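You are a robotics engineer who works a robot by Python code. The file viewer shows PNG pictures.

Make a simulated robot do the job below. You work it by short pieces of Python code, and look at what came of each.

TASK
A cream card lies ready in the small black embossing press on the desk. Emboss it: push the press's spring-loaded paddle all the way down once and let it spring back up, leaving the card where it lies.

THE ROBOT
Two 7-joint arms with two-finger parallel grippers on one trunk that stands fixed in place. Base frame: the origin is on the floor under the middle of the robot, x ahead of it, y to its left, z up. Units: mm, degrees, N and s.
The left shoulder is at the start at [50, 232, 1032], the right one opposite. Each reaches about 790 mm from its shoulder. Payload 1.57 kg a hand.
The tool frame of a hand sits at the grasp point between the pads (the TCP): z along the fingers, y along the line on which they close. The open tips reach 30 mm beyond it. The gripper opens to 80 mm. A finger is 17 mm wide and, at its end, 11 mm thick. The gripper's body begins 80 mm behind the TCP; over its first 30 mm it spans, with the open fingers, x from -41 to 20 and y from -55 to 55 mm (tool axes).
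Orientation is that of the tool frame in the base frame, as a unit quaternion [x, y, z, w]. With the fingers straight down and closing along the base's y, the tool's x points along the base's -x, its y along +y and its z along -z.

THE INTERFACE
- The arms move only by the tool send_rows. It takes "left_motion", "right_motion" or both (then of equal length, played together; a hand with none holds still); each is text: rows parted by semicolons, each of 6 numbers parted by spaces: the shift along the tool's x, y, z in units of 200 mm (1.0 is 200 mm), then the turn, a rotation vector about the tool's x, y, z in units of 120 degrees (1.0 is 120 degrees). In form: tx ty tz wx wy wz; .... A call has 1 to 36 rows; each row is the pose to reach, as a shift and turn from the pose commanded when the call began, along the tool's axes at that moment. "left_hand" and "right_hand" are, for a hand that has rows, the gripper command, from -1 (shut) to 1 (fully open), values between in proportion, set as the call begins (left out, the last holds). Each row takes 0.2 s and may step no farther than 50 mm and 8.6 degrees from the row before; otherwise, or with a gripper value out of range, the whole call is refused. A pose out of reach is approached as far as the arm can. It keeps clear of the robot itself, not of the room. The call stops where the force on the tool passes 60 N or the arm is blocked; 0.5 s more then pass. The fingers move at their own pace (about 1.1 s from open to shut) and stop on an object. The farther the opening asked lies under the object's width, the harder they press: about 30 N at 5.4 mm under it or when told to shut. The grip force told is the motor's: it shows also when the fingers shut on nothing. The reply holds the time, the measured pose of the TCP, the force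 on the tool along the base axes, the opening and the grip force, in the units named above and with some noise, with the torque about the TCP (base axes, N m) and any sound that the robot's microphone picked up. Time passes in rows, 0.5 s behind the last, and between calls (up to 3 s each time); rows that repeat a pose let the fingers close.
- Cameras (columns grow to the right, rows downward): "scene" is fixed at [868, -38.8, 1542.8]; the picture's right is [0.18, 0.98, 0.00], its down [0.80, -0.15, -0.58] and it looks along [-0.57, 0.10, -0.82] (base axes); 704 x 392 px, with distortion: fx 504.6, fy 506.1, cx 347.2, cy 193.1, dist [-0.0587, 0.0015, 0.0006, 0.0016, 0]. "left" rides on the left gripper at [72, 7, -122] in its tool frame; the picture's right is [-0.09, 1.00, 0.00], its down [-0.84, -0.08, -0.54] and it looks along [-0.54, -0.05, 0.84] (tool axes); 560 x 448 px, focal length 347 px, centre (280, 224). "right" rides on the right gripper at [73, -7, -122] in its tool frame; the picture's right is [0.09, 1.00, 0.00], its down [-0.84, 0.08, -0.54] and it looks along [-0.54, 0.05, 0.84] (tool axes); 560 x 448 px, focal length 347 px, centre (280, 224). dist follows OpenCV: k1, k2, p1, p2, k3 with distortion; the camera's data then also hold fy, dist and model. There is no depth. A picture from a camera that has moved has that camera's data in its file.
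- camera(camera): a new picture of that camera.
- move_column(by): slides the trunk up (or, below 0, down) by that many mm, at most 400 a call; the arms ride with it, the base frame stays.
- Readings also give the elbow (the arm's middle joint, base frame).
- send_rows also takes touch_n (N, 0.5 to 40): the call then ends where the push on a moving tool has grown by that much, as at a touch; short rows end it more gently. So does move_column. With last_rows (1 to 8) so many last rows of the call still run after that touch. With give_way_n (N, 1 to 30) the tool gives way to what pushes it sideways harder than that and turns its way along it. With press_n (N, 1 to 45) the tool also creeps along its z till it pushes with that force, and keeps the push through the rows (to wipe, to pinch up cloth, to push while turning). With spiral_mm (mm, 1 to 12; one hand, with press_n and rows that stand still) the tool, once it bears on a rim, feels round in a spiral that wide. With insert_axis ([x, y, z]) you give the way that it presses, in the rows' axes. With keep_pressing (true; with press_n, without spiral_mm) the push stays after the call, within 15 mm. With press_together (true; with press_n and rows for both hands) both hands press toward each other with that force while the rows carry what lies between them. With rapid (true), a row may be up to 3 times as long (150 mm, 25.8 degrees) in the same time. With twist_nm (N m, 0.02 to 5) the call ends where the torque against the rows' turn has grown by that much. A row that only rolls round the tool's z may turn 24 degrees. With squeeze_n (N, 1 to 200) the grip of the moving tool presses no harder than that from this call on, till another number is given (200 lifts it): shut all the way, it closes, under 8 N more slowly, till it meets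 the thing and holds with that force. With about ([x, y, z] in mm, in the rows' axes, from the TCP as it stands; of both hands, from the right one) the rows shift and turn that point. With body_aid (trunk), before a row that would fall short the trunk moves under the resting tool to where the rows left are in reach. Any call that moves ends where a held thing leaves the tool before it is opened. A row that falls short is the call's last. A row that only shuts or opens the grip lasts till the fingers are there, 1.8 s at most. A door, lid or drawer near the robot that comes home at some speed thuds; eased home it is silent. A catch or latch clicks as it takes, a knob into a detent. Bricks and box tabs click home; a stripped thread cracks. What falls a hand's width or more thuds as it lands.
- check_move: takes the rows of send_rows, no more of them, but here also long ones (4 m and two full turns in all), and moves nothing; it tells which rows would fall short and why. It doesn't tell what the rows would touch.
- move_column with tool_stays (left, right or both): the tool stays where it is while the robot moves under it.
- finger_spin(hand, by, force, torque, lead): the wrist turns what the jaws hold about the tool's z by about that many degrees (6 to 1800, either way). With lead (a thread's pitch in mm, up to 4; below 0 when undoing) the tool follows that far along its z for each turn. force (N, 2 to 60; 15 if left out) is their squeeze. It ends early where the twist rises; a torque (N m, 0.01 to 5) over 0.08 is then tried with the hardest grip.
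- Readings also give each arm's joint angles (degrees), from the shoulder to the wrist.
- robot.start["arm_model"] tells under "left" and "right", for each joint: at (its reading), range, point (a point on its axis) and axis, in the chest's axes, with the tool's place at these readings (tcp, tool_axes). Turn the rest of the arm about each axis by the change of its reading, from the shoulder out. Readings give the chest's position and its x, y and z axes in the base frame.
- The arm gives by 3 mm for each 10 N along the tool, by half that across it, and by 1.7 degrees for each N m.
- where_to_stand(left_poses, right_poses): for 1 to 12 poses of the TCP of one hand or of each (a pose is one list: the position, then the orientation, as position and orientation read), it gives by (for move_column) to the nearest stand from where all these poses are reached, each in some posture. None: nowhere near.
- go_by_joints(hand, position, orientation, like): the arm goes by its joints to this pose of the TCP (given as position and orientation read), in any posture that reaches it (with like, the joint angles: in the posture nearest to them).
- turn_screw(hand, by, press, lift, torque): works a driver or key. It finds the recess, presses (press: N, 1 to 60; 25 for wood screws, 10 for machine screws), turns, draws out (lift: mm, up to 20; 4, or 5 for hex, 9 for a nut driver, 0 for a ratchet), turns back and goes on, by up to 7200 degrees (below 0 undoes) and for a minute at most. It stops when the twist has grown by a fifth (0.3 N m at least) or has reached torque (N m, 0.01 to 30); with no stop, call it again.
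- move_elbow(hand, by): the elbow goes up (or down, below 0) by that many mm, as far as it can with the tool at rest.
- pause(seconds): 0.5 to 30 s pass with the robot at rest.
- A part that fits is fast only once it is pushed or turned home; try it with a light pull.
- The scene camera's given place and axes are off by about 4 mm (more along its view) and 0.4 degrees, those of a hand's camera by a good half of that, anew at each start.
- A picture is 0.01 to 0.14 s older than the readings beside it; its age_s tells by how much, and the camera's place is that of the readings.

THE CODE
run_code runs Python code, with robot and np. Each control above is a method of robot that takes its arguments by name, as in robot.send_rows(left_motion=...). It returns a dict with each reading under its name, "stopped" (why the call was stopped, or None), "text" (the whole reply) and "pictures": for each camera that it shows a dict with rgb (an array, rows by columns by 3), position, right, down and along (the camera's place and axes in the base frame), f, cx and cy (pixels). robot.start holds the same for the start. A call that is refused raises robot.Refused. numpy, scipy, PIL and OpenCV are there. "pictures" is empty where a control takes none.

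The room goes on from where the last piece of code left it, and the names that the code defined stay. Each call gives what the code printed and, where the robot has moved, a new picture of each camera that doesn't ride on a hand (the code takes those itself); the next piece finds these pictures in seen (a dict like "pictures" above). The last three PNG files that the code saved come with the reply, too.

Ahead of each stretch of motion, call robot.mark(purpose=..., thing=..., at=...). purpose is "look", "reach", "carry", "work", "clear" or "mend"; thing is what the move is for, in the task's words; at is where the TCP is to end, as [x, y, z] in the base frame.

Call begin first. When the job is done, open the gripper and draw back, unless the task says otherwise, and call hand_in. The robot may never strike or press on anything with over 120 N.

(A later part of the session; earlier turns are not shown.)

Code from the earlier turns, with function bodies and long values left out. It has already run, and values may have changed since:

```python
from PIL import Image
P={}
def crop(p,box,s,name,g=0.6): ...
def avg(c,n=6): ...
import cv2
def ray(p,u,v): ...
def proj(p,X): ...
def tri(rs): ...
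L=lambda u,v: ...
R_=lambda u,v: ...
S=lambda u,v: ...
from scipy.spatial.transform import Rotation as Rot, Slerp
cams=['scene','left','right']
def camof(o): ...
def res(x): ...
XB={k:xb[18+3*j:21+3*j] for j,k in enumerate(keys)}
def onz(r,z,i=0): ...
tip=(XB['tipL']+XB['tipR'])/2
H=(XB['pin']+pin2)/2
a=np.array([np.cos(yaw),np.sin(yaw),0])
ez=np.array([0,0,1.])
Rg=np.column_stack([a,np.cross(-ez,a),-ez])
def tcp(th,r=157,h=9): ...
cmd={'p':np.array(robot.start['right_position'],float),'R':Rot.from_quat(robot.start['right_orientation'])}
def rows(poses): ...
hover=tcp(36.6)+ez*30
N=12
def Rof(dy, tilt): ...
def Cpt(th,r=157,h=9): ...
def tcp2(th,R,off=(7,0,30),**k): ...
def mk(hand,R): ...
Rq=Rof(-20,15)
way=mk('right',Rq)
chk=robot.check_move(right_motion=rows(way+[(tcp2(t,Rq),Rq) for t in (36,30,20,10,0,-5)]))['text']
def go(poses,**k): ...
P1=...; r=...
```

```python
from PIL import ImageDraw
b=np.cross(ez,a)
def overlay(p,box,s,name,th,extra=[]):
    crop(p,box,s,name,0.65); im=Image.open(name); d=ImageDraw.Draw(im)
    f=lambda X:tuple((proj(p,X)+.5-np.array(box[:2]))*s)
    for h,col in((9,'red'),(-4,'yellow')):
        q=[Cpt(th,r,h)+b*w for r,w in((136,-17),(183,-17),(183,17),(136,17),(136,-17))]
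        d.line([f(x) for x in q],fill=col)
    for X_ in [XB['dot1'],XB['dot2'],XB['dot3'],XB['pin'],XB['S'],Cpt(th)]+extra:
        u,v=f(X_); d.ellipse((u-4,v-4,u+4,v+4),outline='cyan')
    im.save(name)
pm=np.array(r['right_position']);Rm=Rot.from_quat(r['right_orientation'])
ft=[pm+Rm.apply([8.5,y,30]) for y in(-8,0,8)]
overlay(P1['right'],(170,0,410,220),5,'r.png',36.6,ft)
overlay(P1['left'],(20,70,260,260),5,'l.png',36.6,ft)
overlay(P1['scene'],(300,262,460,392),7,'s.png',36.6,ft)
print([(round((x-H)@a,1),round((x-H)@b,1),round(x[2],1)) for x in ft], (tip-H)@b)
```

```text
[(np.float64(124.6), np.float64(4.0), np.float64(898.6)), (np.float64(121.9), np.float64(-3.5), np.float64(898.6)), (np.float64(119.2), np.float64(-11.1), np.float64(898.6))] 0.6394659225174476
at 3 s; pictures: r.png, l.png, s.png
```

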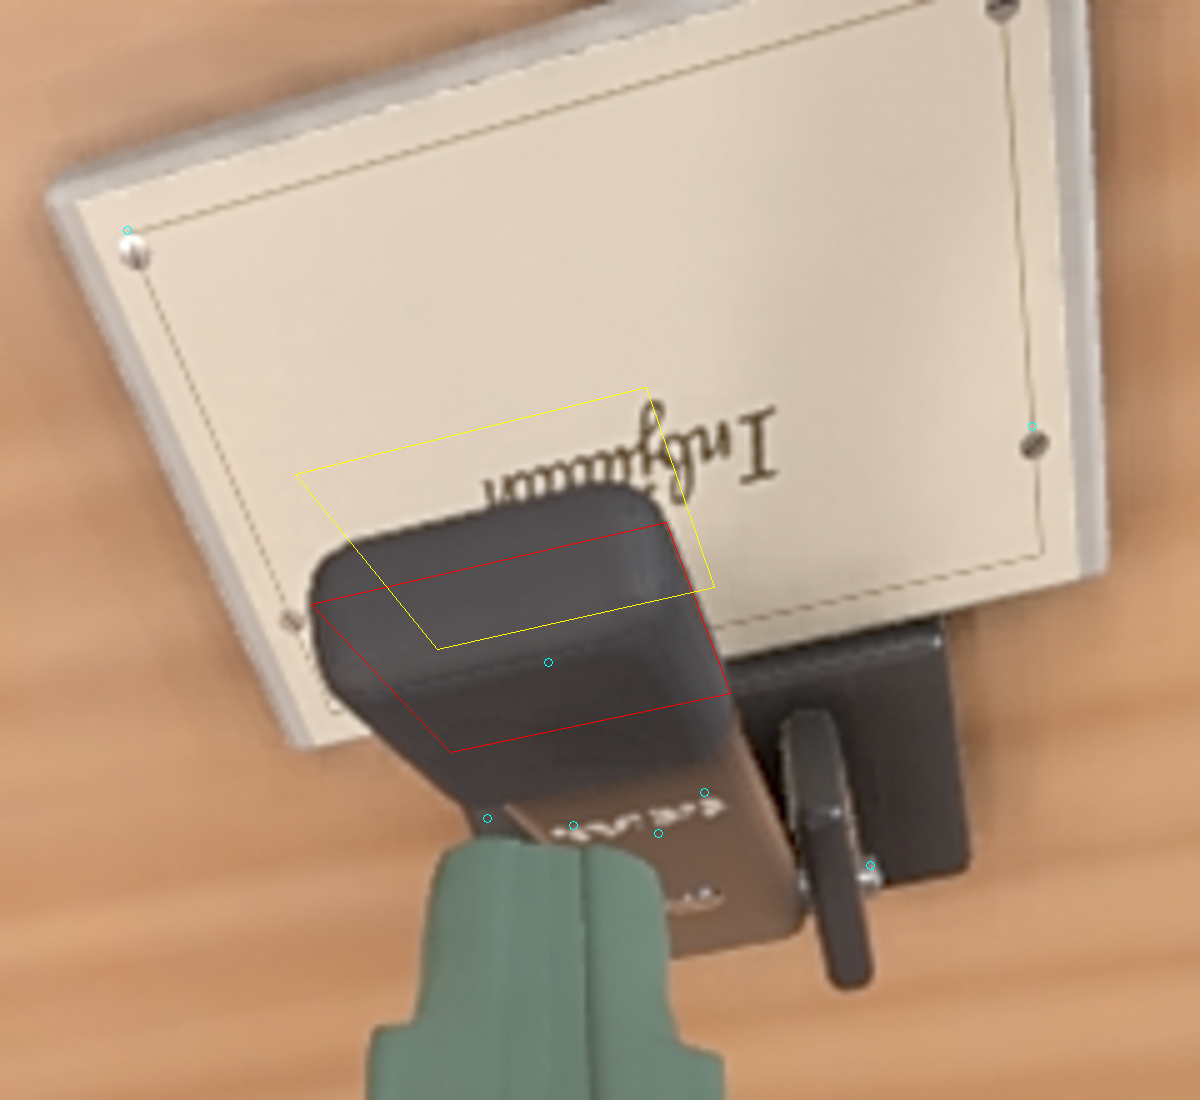

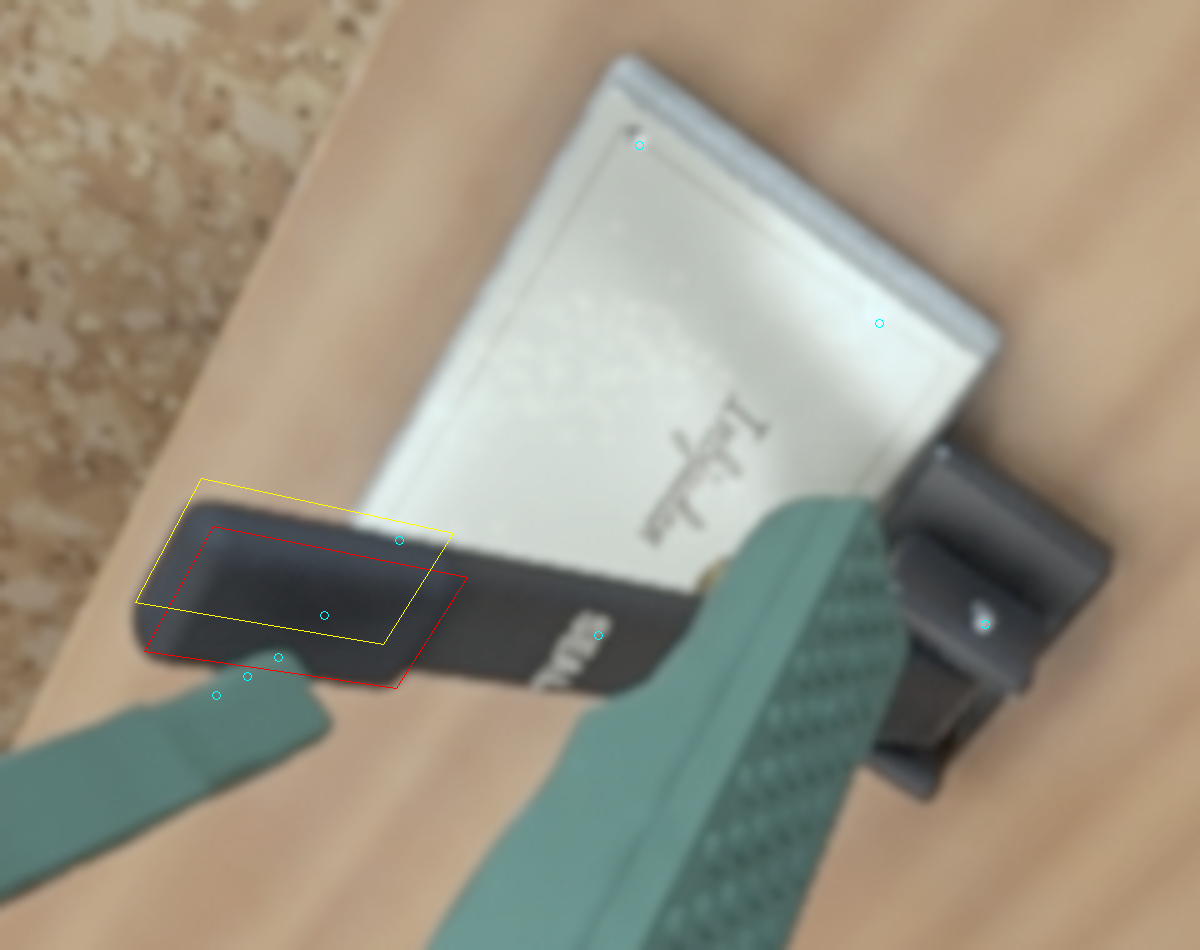

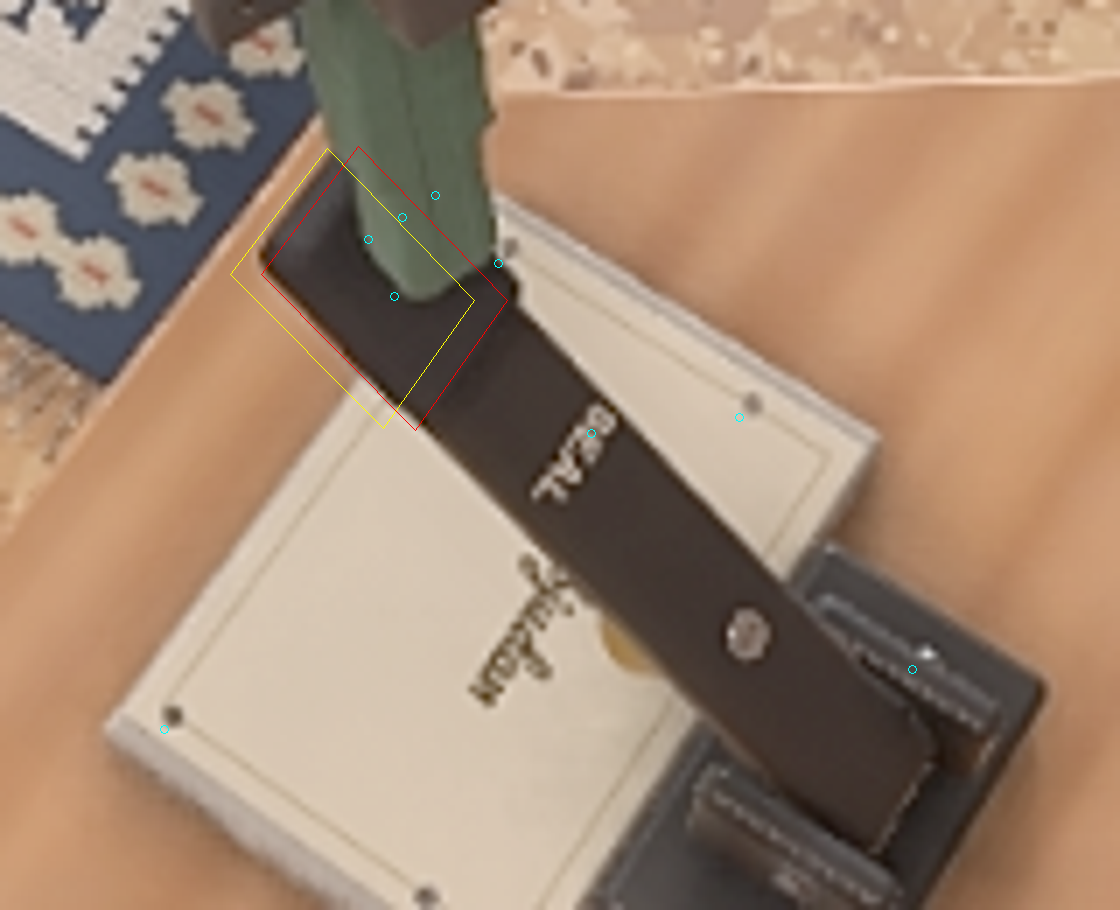

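```python
def T(th): return tcp2(th,Rq,r=156,h=12)+1.0*b
p0=cmd['p'].copy()
path=[(p0+(T(36.6)-p0)*s,Rq) for s in (0.2,0.4,0.6,0.8,1.0)]+[(T(t),Rq) for t in np.arange(35,-3,-1.8)]
print(len(path),robot.check_move(right_motion=rows(path))['text'])
robot.mark(purpose='work',thing="embossing press's paddle",at=[float(v) for v in T(5)])
r=go(path,touch_n=28)
def state(r):
    pm=np.array(r['right_position']);Rm=Rot.from_quat(r['right_orientation'])
    C=pm+Rm.apply([7,0,30])-H
    ra,rz=C@a,C[2]; rho=np.hypot(ra,rz)
    th=np.degrees(np.arctan2(rz,ra)-np.arcsin(12/rho))
    F=np.array(r['right_contact_force'])
    print('theta',round(th,2),'rho',round(rho,1),'lat',round(C@b,1),'F a,b,z',round(F@a,1),round(F@b,1),F[2])
    return th
th=state(r)
P2={c:avg(c,3) for c in cams}
overlay(P2['right'],(0,0,560,448),2,'r.png',th)
overlay(P2['left'],(20,70,260,260),5,'l.png',th)
overlay(P2['scene'],(300,262,460,392),7,'s.png',th)
```

```text
27 every row is in reach
time_s: 8.7
left_position: [519.7, 226.1, 1055.2]
left_orientation: [-0.001, 1.0, -0.001, 0.001]
left_contact_force: [-0.8, -0.2, -0.5]
left_torque: [0.0, 0.0, -0.04]
left_grip_width: 80.0
left_gripper_force: 0.0
left_joint angles: [113.0, 27.7, -83.7, 58.2, -80.7, 115.0, -146.3]
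left_elbow: [294.9, 352.8, 1142.5]
right_position: [566.1, -0.1, 816.4]
right_orientation: [-0.211, 0.968, 0.03, 0.132]
right_contact_force: [-2.4, -0.9, 24.5]
right_torque: [-0.04, 0.1, 0.04]
right_grip_width: 0.1
right_gripper_force: 20.9
right_joint angles: [95.6, 6.9, -102.9, 64.8, -88.3, 68.3, -145.8]
right_elbow: [343.3, -249.2, 1054.3]
right joints allow a turn about the tool's z of: [320.0, -20.0]
trunk travel left (down, up): [-200.0, 243.0]
chest position: [-2.4, -0.1, 1032.8]
chest axes: [[1.0, 0.0, 0.0027], [0.0, 1.0, 0.0001], [-0.0027, -0.0001, 1.0]]
heard: thud
theta 2.35 rho 155.9 lat -0.0 F a,b,z 2.3 -1.0 24.5
at 9 s; pictures: scene, r.png, l.png, s.png
```

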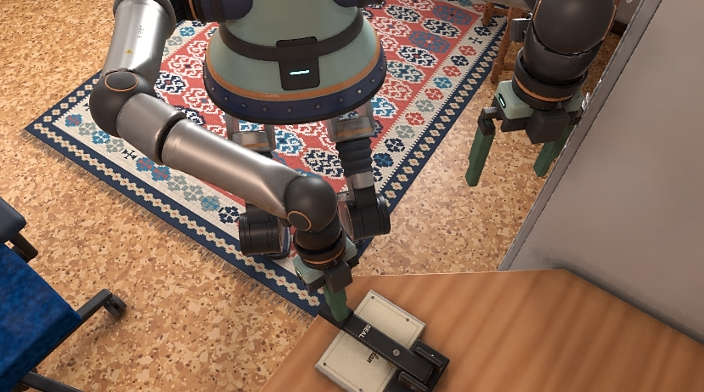

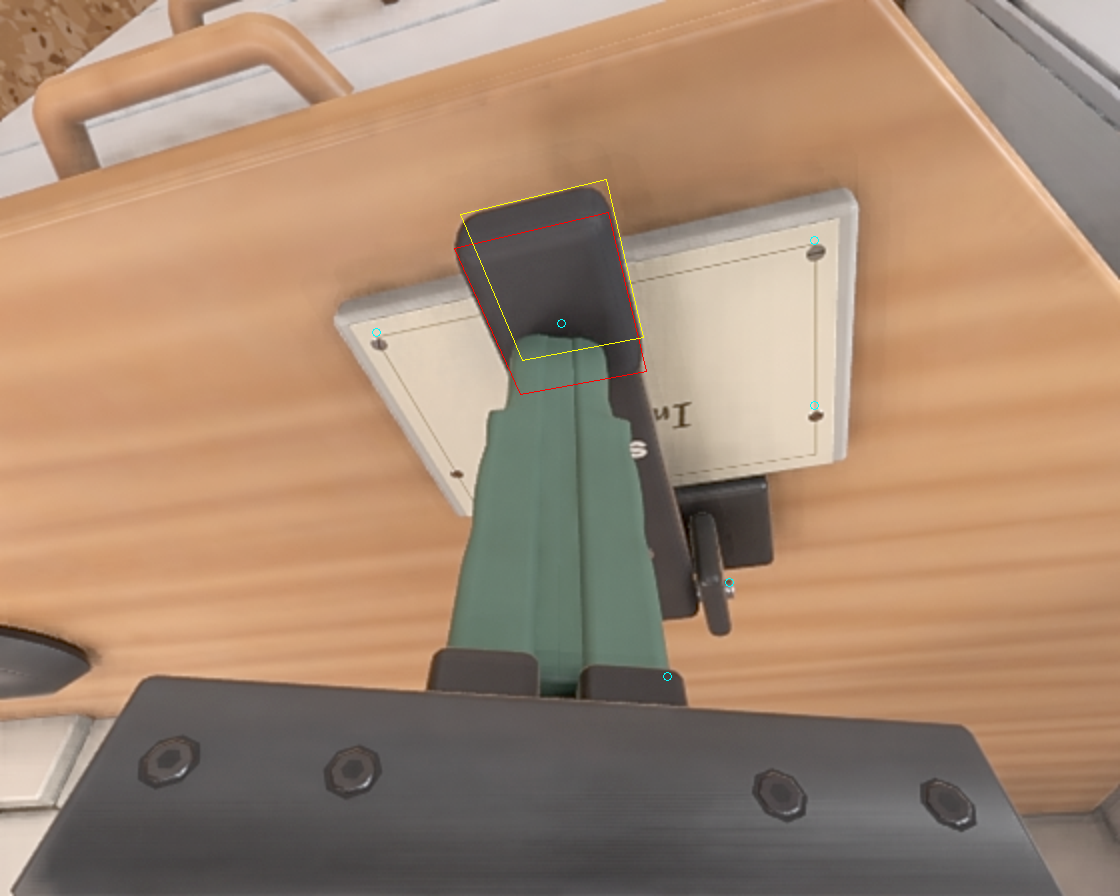

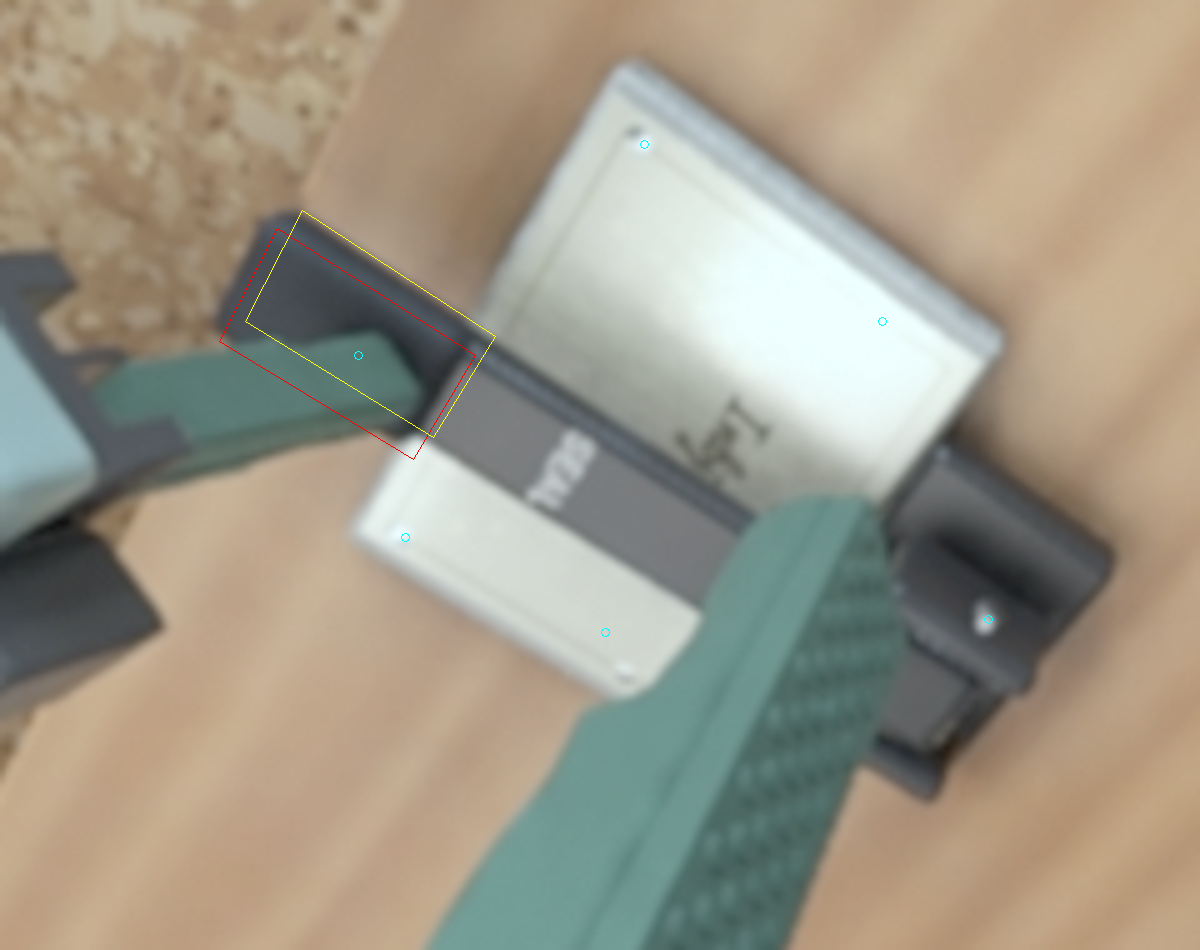

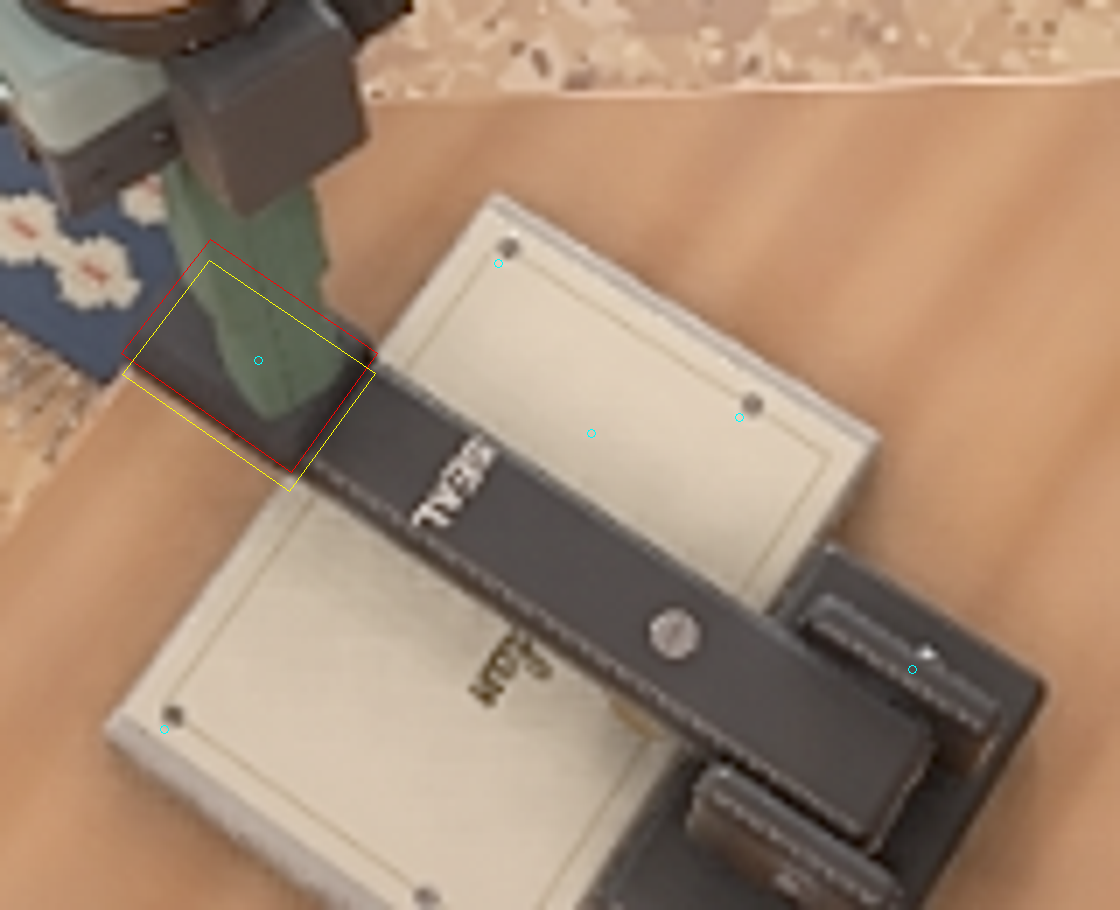

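```python
p0=cmd['p'].copy(); print(p0, r['stopped'])
robot.mark(purpose='work',thing="embossing press's paddle",at=[566.0,0.0,815.0])
r=go([(p0-ez*d,Rq) for d in (2,4,6)],touch_n=14)
th=state(r)
P3={c:avg(c,3) for c in cams}
overlay(P3['left'],(20,70,260,260),5,'l.png',th)
overlay(P3['scene'],(300,262,460,392),7,'s.png',th)
# shift of the SEAL lettering against the card, scene and left cameras
def shift(A,B,box):
    g=lambda p:cv2.cvtColor(p['rgb'],cv2.COLOR_RGB2GRAY).astype(np.float32)
    x0,y0,x1,y1=box; W=np.array([[1,0,x0],[0,1,y0]],np.float32)
    _,W=cv2.findTransformECC(g(A)[y0:y1,x0:x1],g(B),W,cv2.MOTION_TRANSLATION,(3,100,1e-6),None,1)
    return (W[:,2]-[x0,y0]).round(2)
print('scene SEAL',shift(P2['scene'],P3['scene'],(357,323,373,339)),'card',shift(P2['scene'],P3['scene'],(318,358,332,370)))
print('left SEAL',shift(P2['left'],P3['left'],(122,153,142,175)),'card',shift(P2['left'],P3['left'],(135,78,160,105)))
for c in('scene','left'): print(c,'px per deg',proj(P3[c],Cpt(1,102))-proj(P3[c],Cpt(2,102)))
```

```text
[565.8992665   -1.77041485 802.41834452] None
time_s: 9.6
left_position: [518.6, 224.0, 1056.1]
left_orientation: [0.0, 1.0, 0.001, 0.002]
left_contact_force: [0.1, -0.1, -0.3]
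left_torque: [0.02, -0.02, 0.03]
left_grip_width: 80.0
left_gripper_force: 0.0
left_joint angles: [113.0, 27.7, -83.7, 58.2, -80.7, 115.0, -146.3]
left_elbow: [297.4, 351.0, 1137.8]
right_position: [566.0, -0.1, 816.3]
right_orientation: [-0.211, 0.968, 0.029, 0.133]
right_contact_force: [-6.9, -4.5, 34.3]
right_torque: [-0.14, 0.19, 0.07]
right_grip_width: 0.1
right_gripper_force: 20.3
right_joint angles: [95.5, 6.8, -102.9, 64.6, -88.4, 68.3, -145.8]
right_elbow: [343.3, -249.2, 1054.3]
right joints allow a turn about the tool's z of: [320.0, -20.0]
trunk travel left (down, up): [-200.0, 243.0]
chest position: [-2.6, 0.3, 1032.5]
chest axes: [[1.0, 0.0, 0.0037], [0.0, 1.0, 0.0004], [-0.0037, -0.0004, 1.0]]
theta 2.31 rho 155.9 lat -0.0 F a,b,z 8.1 -1.6 34.3
scene SEAL [-0.01  0.02] card [-0.03  0.04]
left SEAL [0.34 0.14] card [0.41 0.29]
scene px per deg [-0.14213781  0.32294444]
left px per deg [ 0.34969247 -0.68748701]
at 10 s; pictures: scene, l.png, s.png
```

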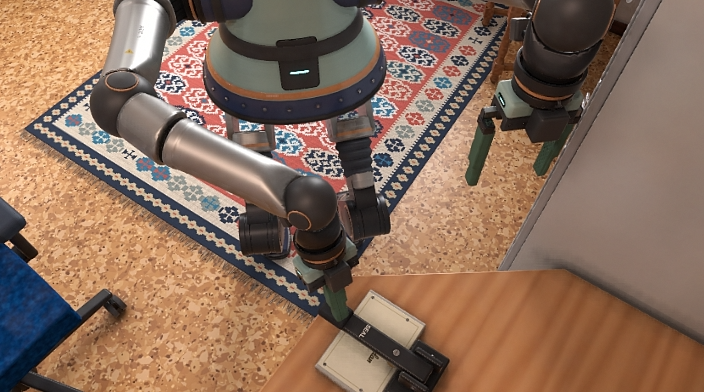

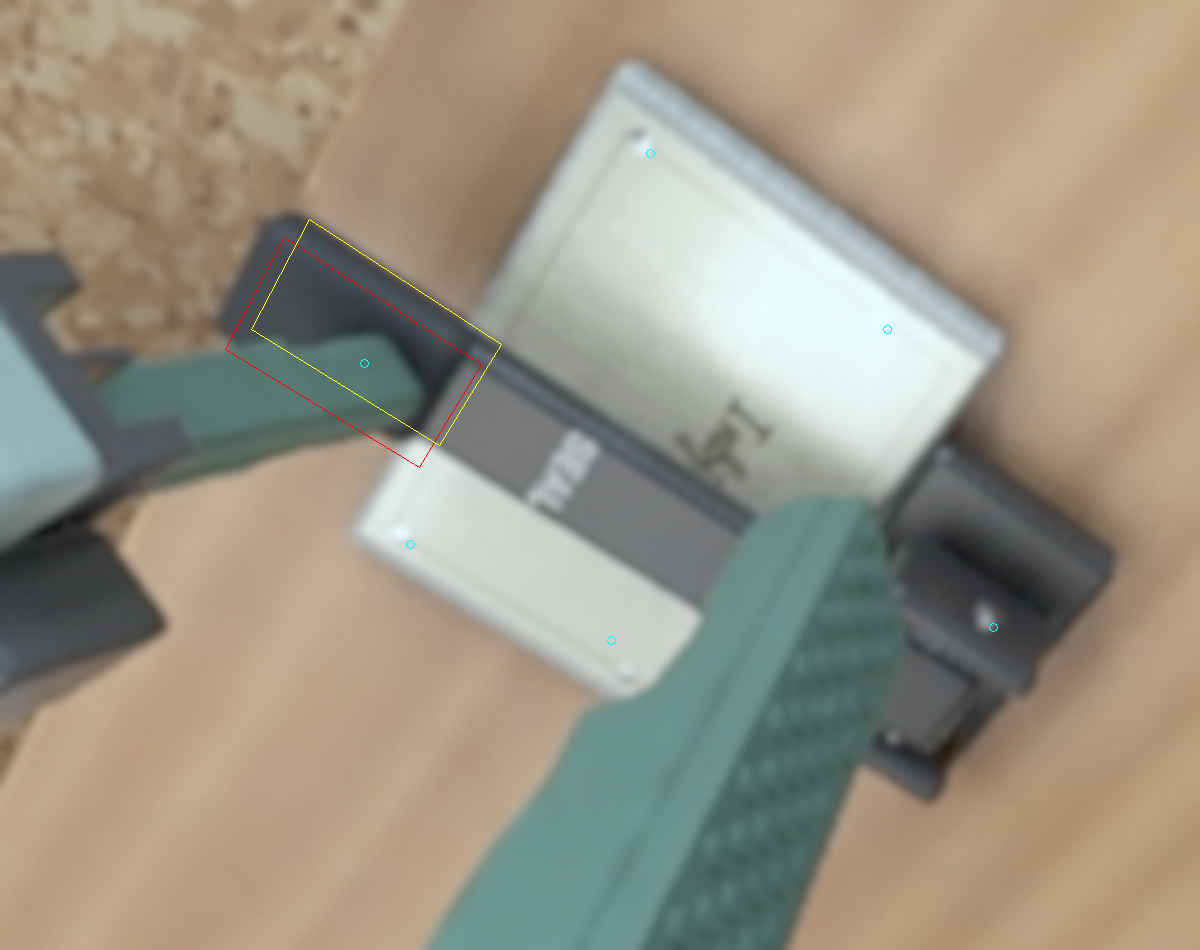

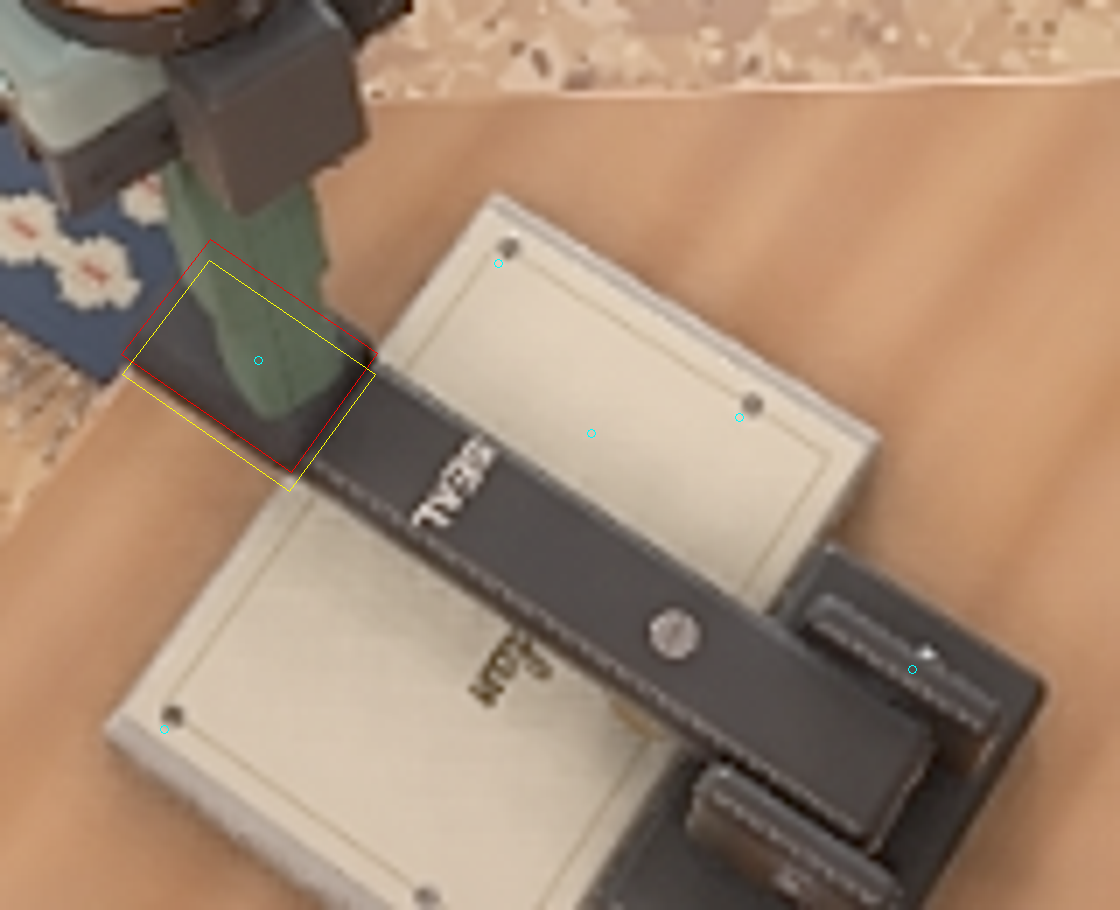

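```python
up=[(T(t),Rq) for t in (-2.5,1,5,10,15,20,25,30,34,38)]+[(T(38)+ez*d,Rq) for d in (14,32)]
robot.mark(purpose='clear',thing="embossing press's paddle",at=[float(v) for v in up[-1][0]])
r=go(up); state(r)
if not r['stopped'] and abs(r['right_contact_force'][2])<3:
    p0=cmd['p'].copy(); p1=p0+np.array([-75,-75,75.])
    out=[(p0+(p1-p0)*s+ez*18*np.sin(np.pi*s),Rq) for s in (0.12,0.3,0.52,0.74,0.91,1.0)]
    chk=robot.check_move(right_motion=rows(out))['text'];print(chk)
    if 'every row' in chk:
        robot.mark(purpose='clear',thing="embossing press's paddle",at=[float(v) for v in p1])
        r=go(out,right_hand=1)
P4={c:avg(c,4) for c in cams}
crop(P4['right'],(0,0,560,448),2,'r.png',0.75)
overlay(P4['left'],(20,70,260,260),5,'l.png',36.6)
crop(P4['scene'],(300,262,460,392),8,'s.png')
print('scene SEAL',shift(P['scene'],P4['scene'],(372,317,392,337)),'card',shift(P['scene'],P4['scene'],(318,358,332,370)),shift(P['scene'],P4['scene'],(364,345,378,366)))
```

```text
time_s: 12.4
left_position: [521.6, 226.6, 1055.4]
left_orientation: [0.0, 1.0, 0.0, 0.0]
left_contact_force: [0.1, -0.1, 0.9]
left_torque: [0.02, -0.04, 0.0]
left_grip_width: 80.0
left_gripper_force: 0.1
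left_joint angles: [113.1, 27.6, -83.7, 58.1, -80.7, 115.1, -146.3]
left_elbow: [300.4, 351.8, 1141.0]
right_position: [594.8, 26.8, 937.8]
right_orientation: [-0.21, 0.969, 0.027, 0.126]
right_contact_force: [0.0, 0.5, 0.0]
right_torque: [-0.03, 0.01, 0.01]
right_grip_width: 0.1
right_gripper_force: 20.4
right_joint angles: [104.3, -5.9, -95.6, 39.1, -80.8, 82.6, -159.4]
right_elbow: [332.8, -181.0, 1101.6]
right joints allow a turn about the tool's z of: [330.0, -10.0]
trunk travel left (down, up): [-200.0, 243.0]
chest position: [0.1, 0.0, 1032.2]
chest axes: [[1.0, 0.0, 0.0], [0.0, 1.0, 0.0], [0.0, 0.0, 1.0]]
theta 46.55 rho 181.5 lat 0.9 F a,b,z -0.4 -0.4 0.0
every row is in reach
time_s: 14.1
left_position: [521.7, 226.6, 1055.3]
left_orientation: [0.0, 1.0, 0.0, 0.0]
left_contact_force: [-0.2, 0.3, 0.1]
left_torque: [-0.01, -0.03, -0.02]
left_grip_width: 80.0
left_gripper_force: 0.2
left_joint angles: [113.2, 27.6, -83.7, 57.9, -80.7, 115.2, -146.4]
left_elbow: [298.6, 351.2, 1141.4]
right_position: [520.9, -47.5, 1011.9]
right_orientation: [-0.211, 0.969, 0.028, 0.129]
right_contact_force: [-0.4, -0.5, 0.2]
right_torque: [0.02, 0.02, 0.02]
right_grip_width: 79.7
right_gripper_force: 0.0
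right_joint angles: [115.5, 16.9, -93.2, 74.1, -75.9, 88.1, -146.5]
right_elbow: [308.9, -296.7, 1154.9]
right joints allow a turn about the tool's z of: [340.0, -20.0]
trunk travel left (down, up): [-200.0, 243.0]
chest position: [-0.4, -0.1, 1032.1]
chest axes: [[1.0, 0.0, 0.0], [0.0, 1.0, 0.0], [0.0, 0.0, 1.0]]
scene SEAL [0.01 0.01] card [-0.05  0.01] [-0.    0.01]
at 14 s; pictures: scene, r.png, l.png, s.png
```

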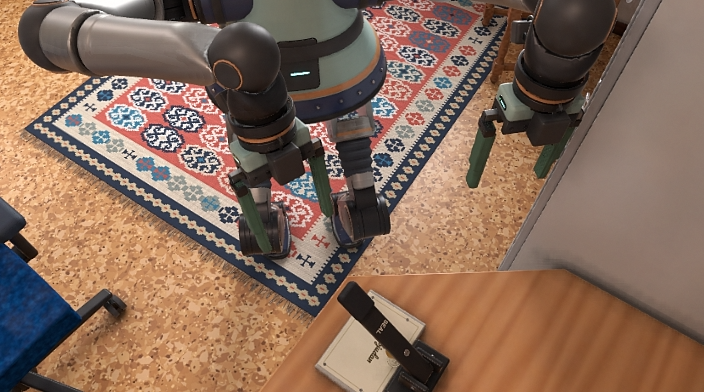

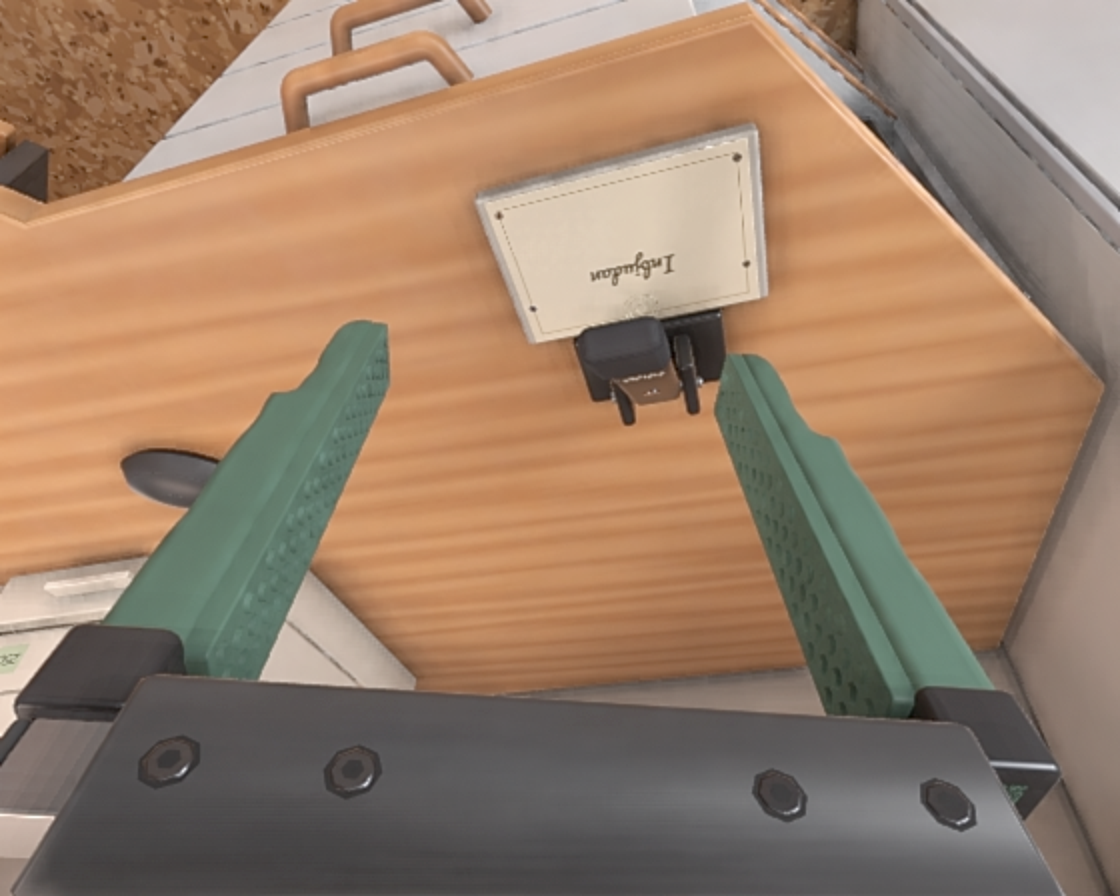

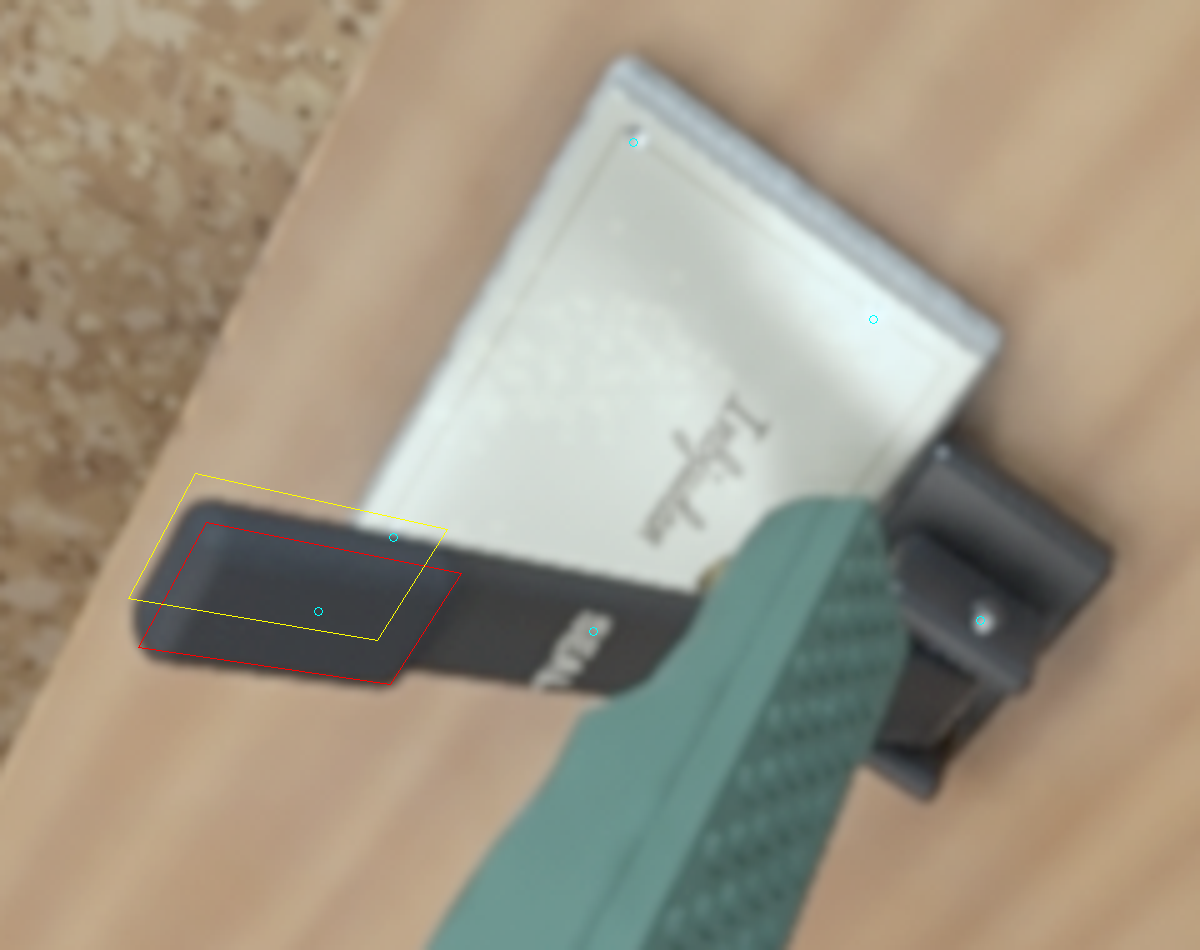

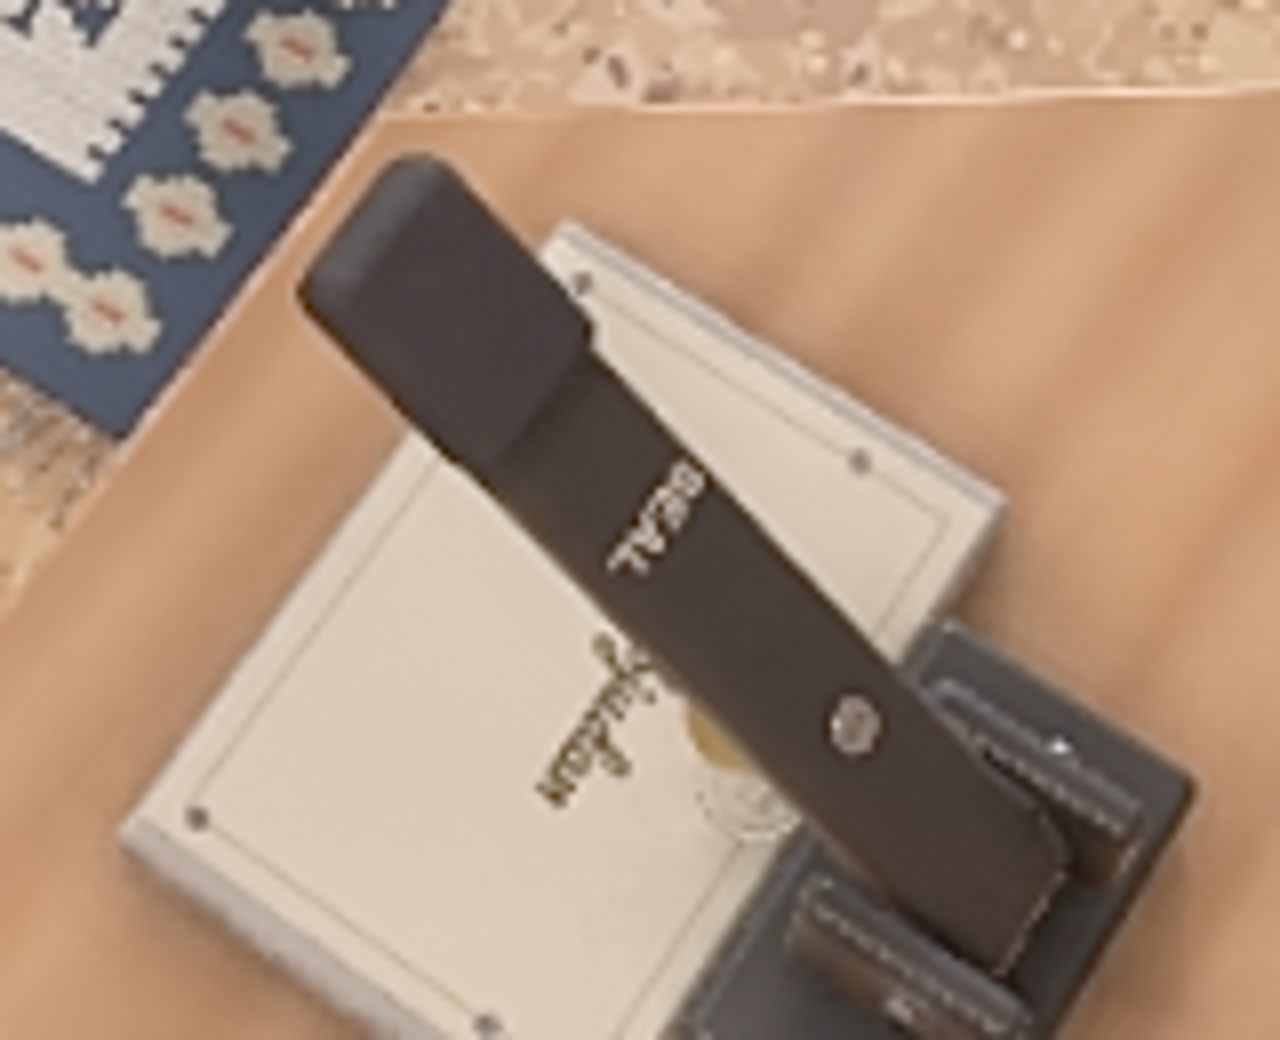

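Request:
hand_in()

```text
Handed in.
```

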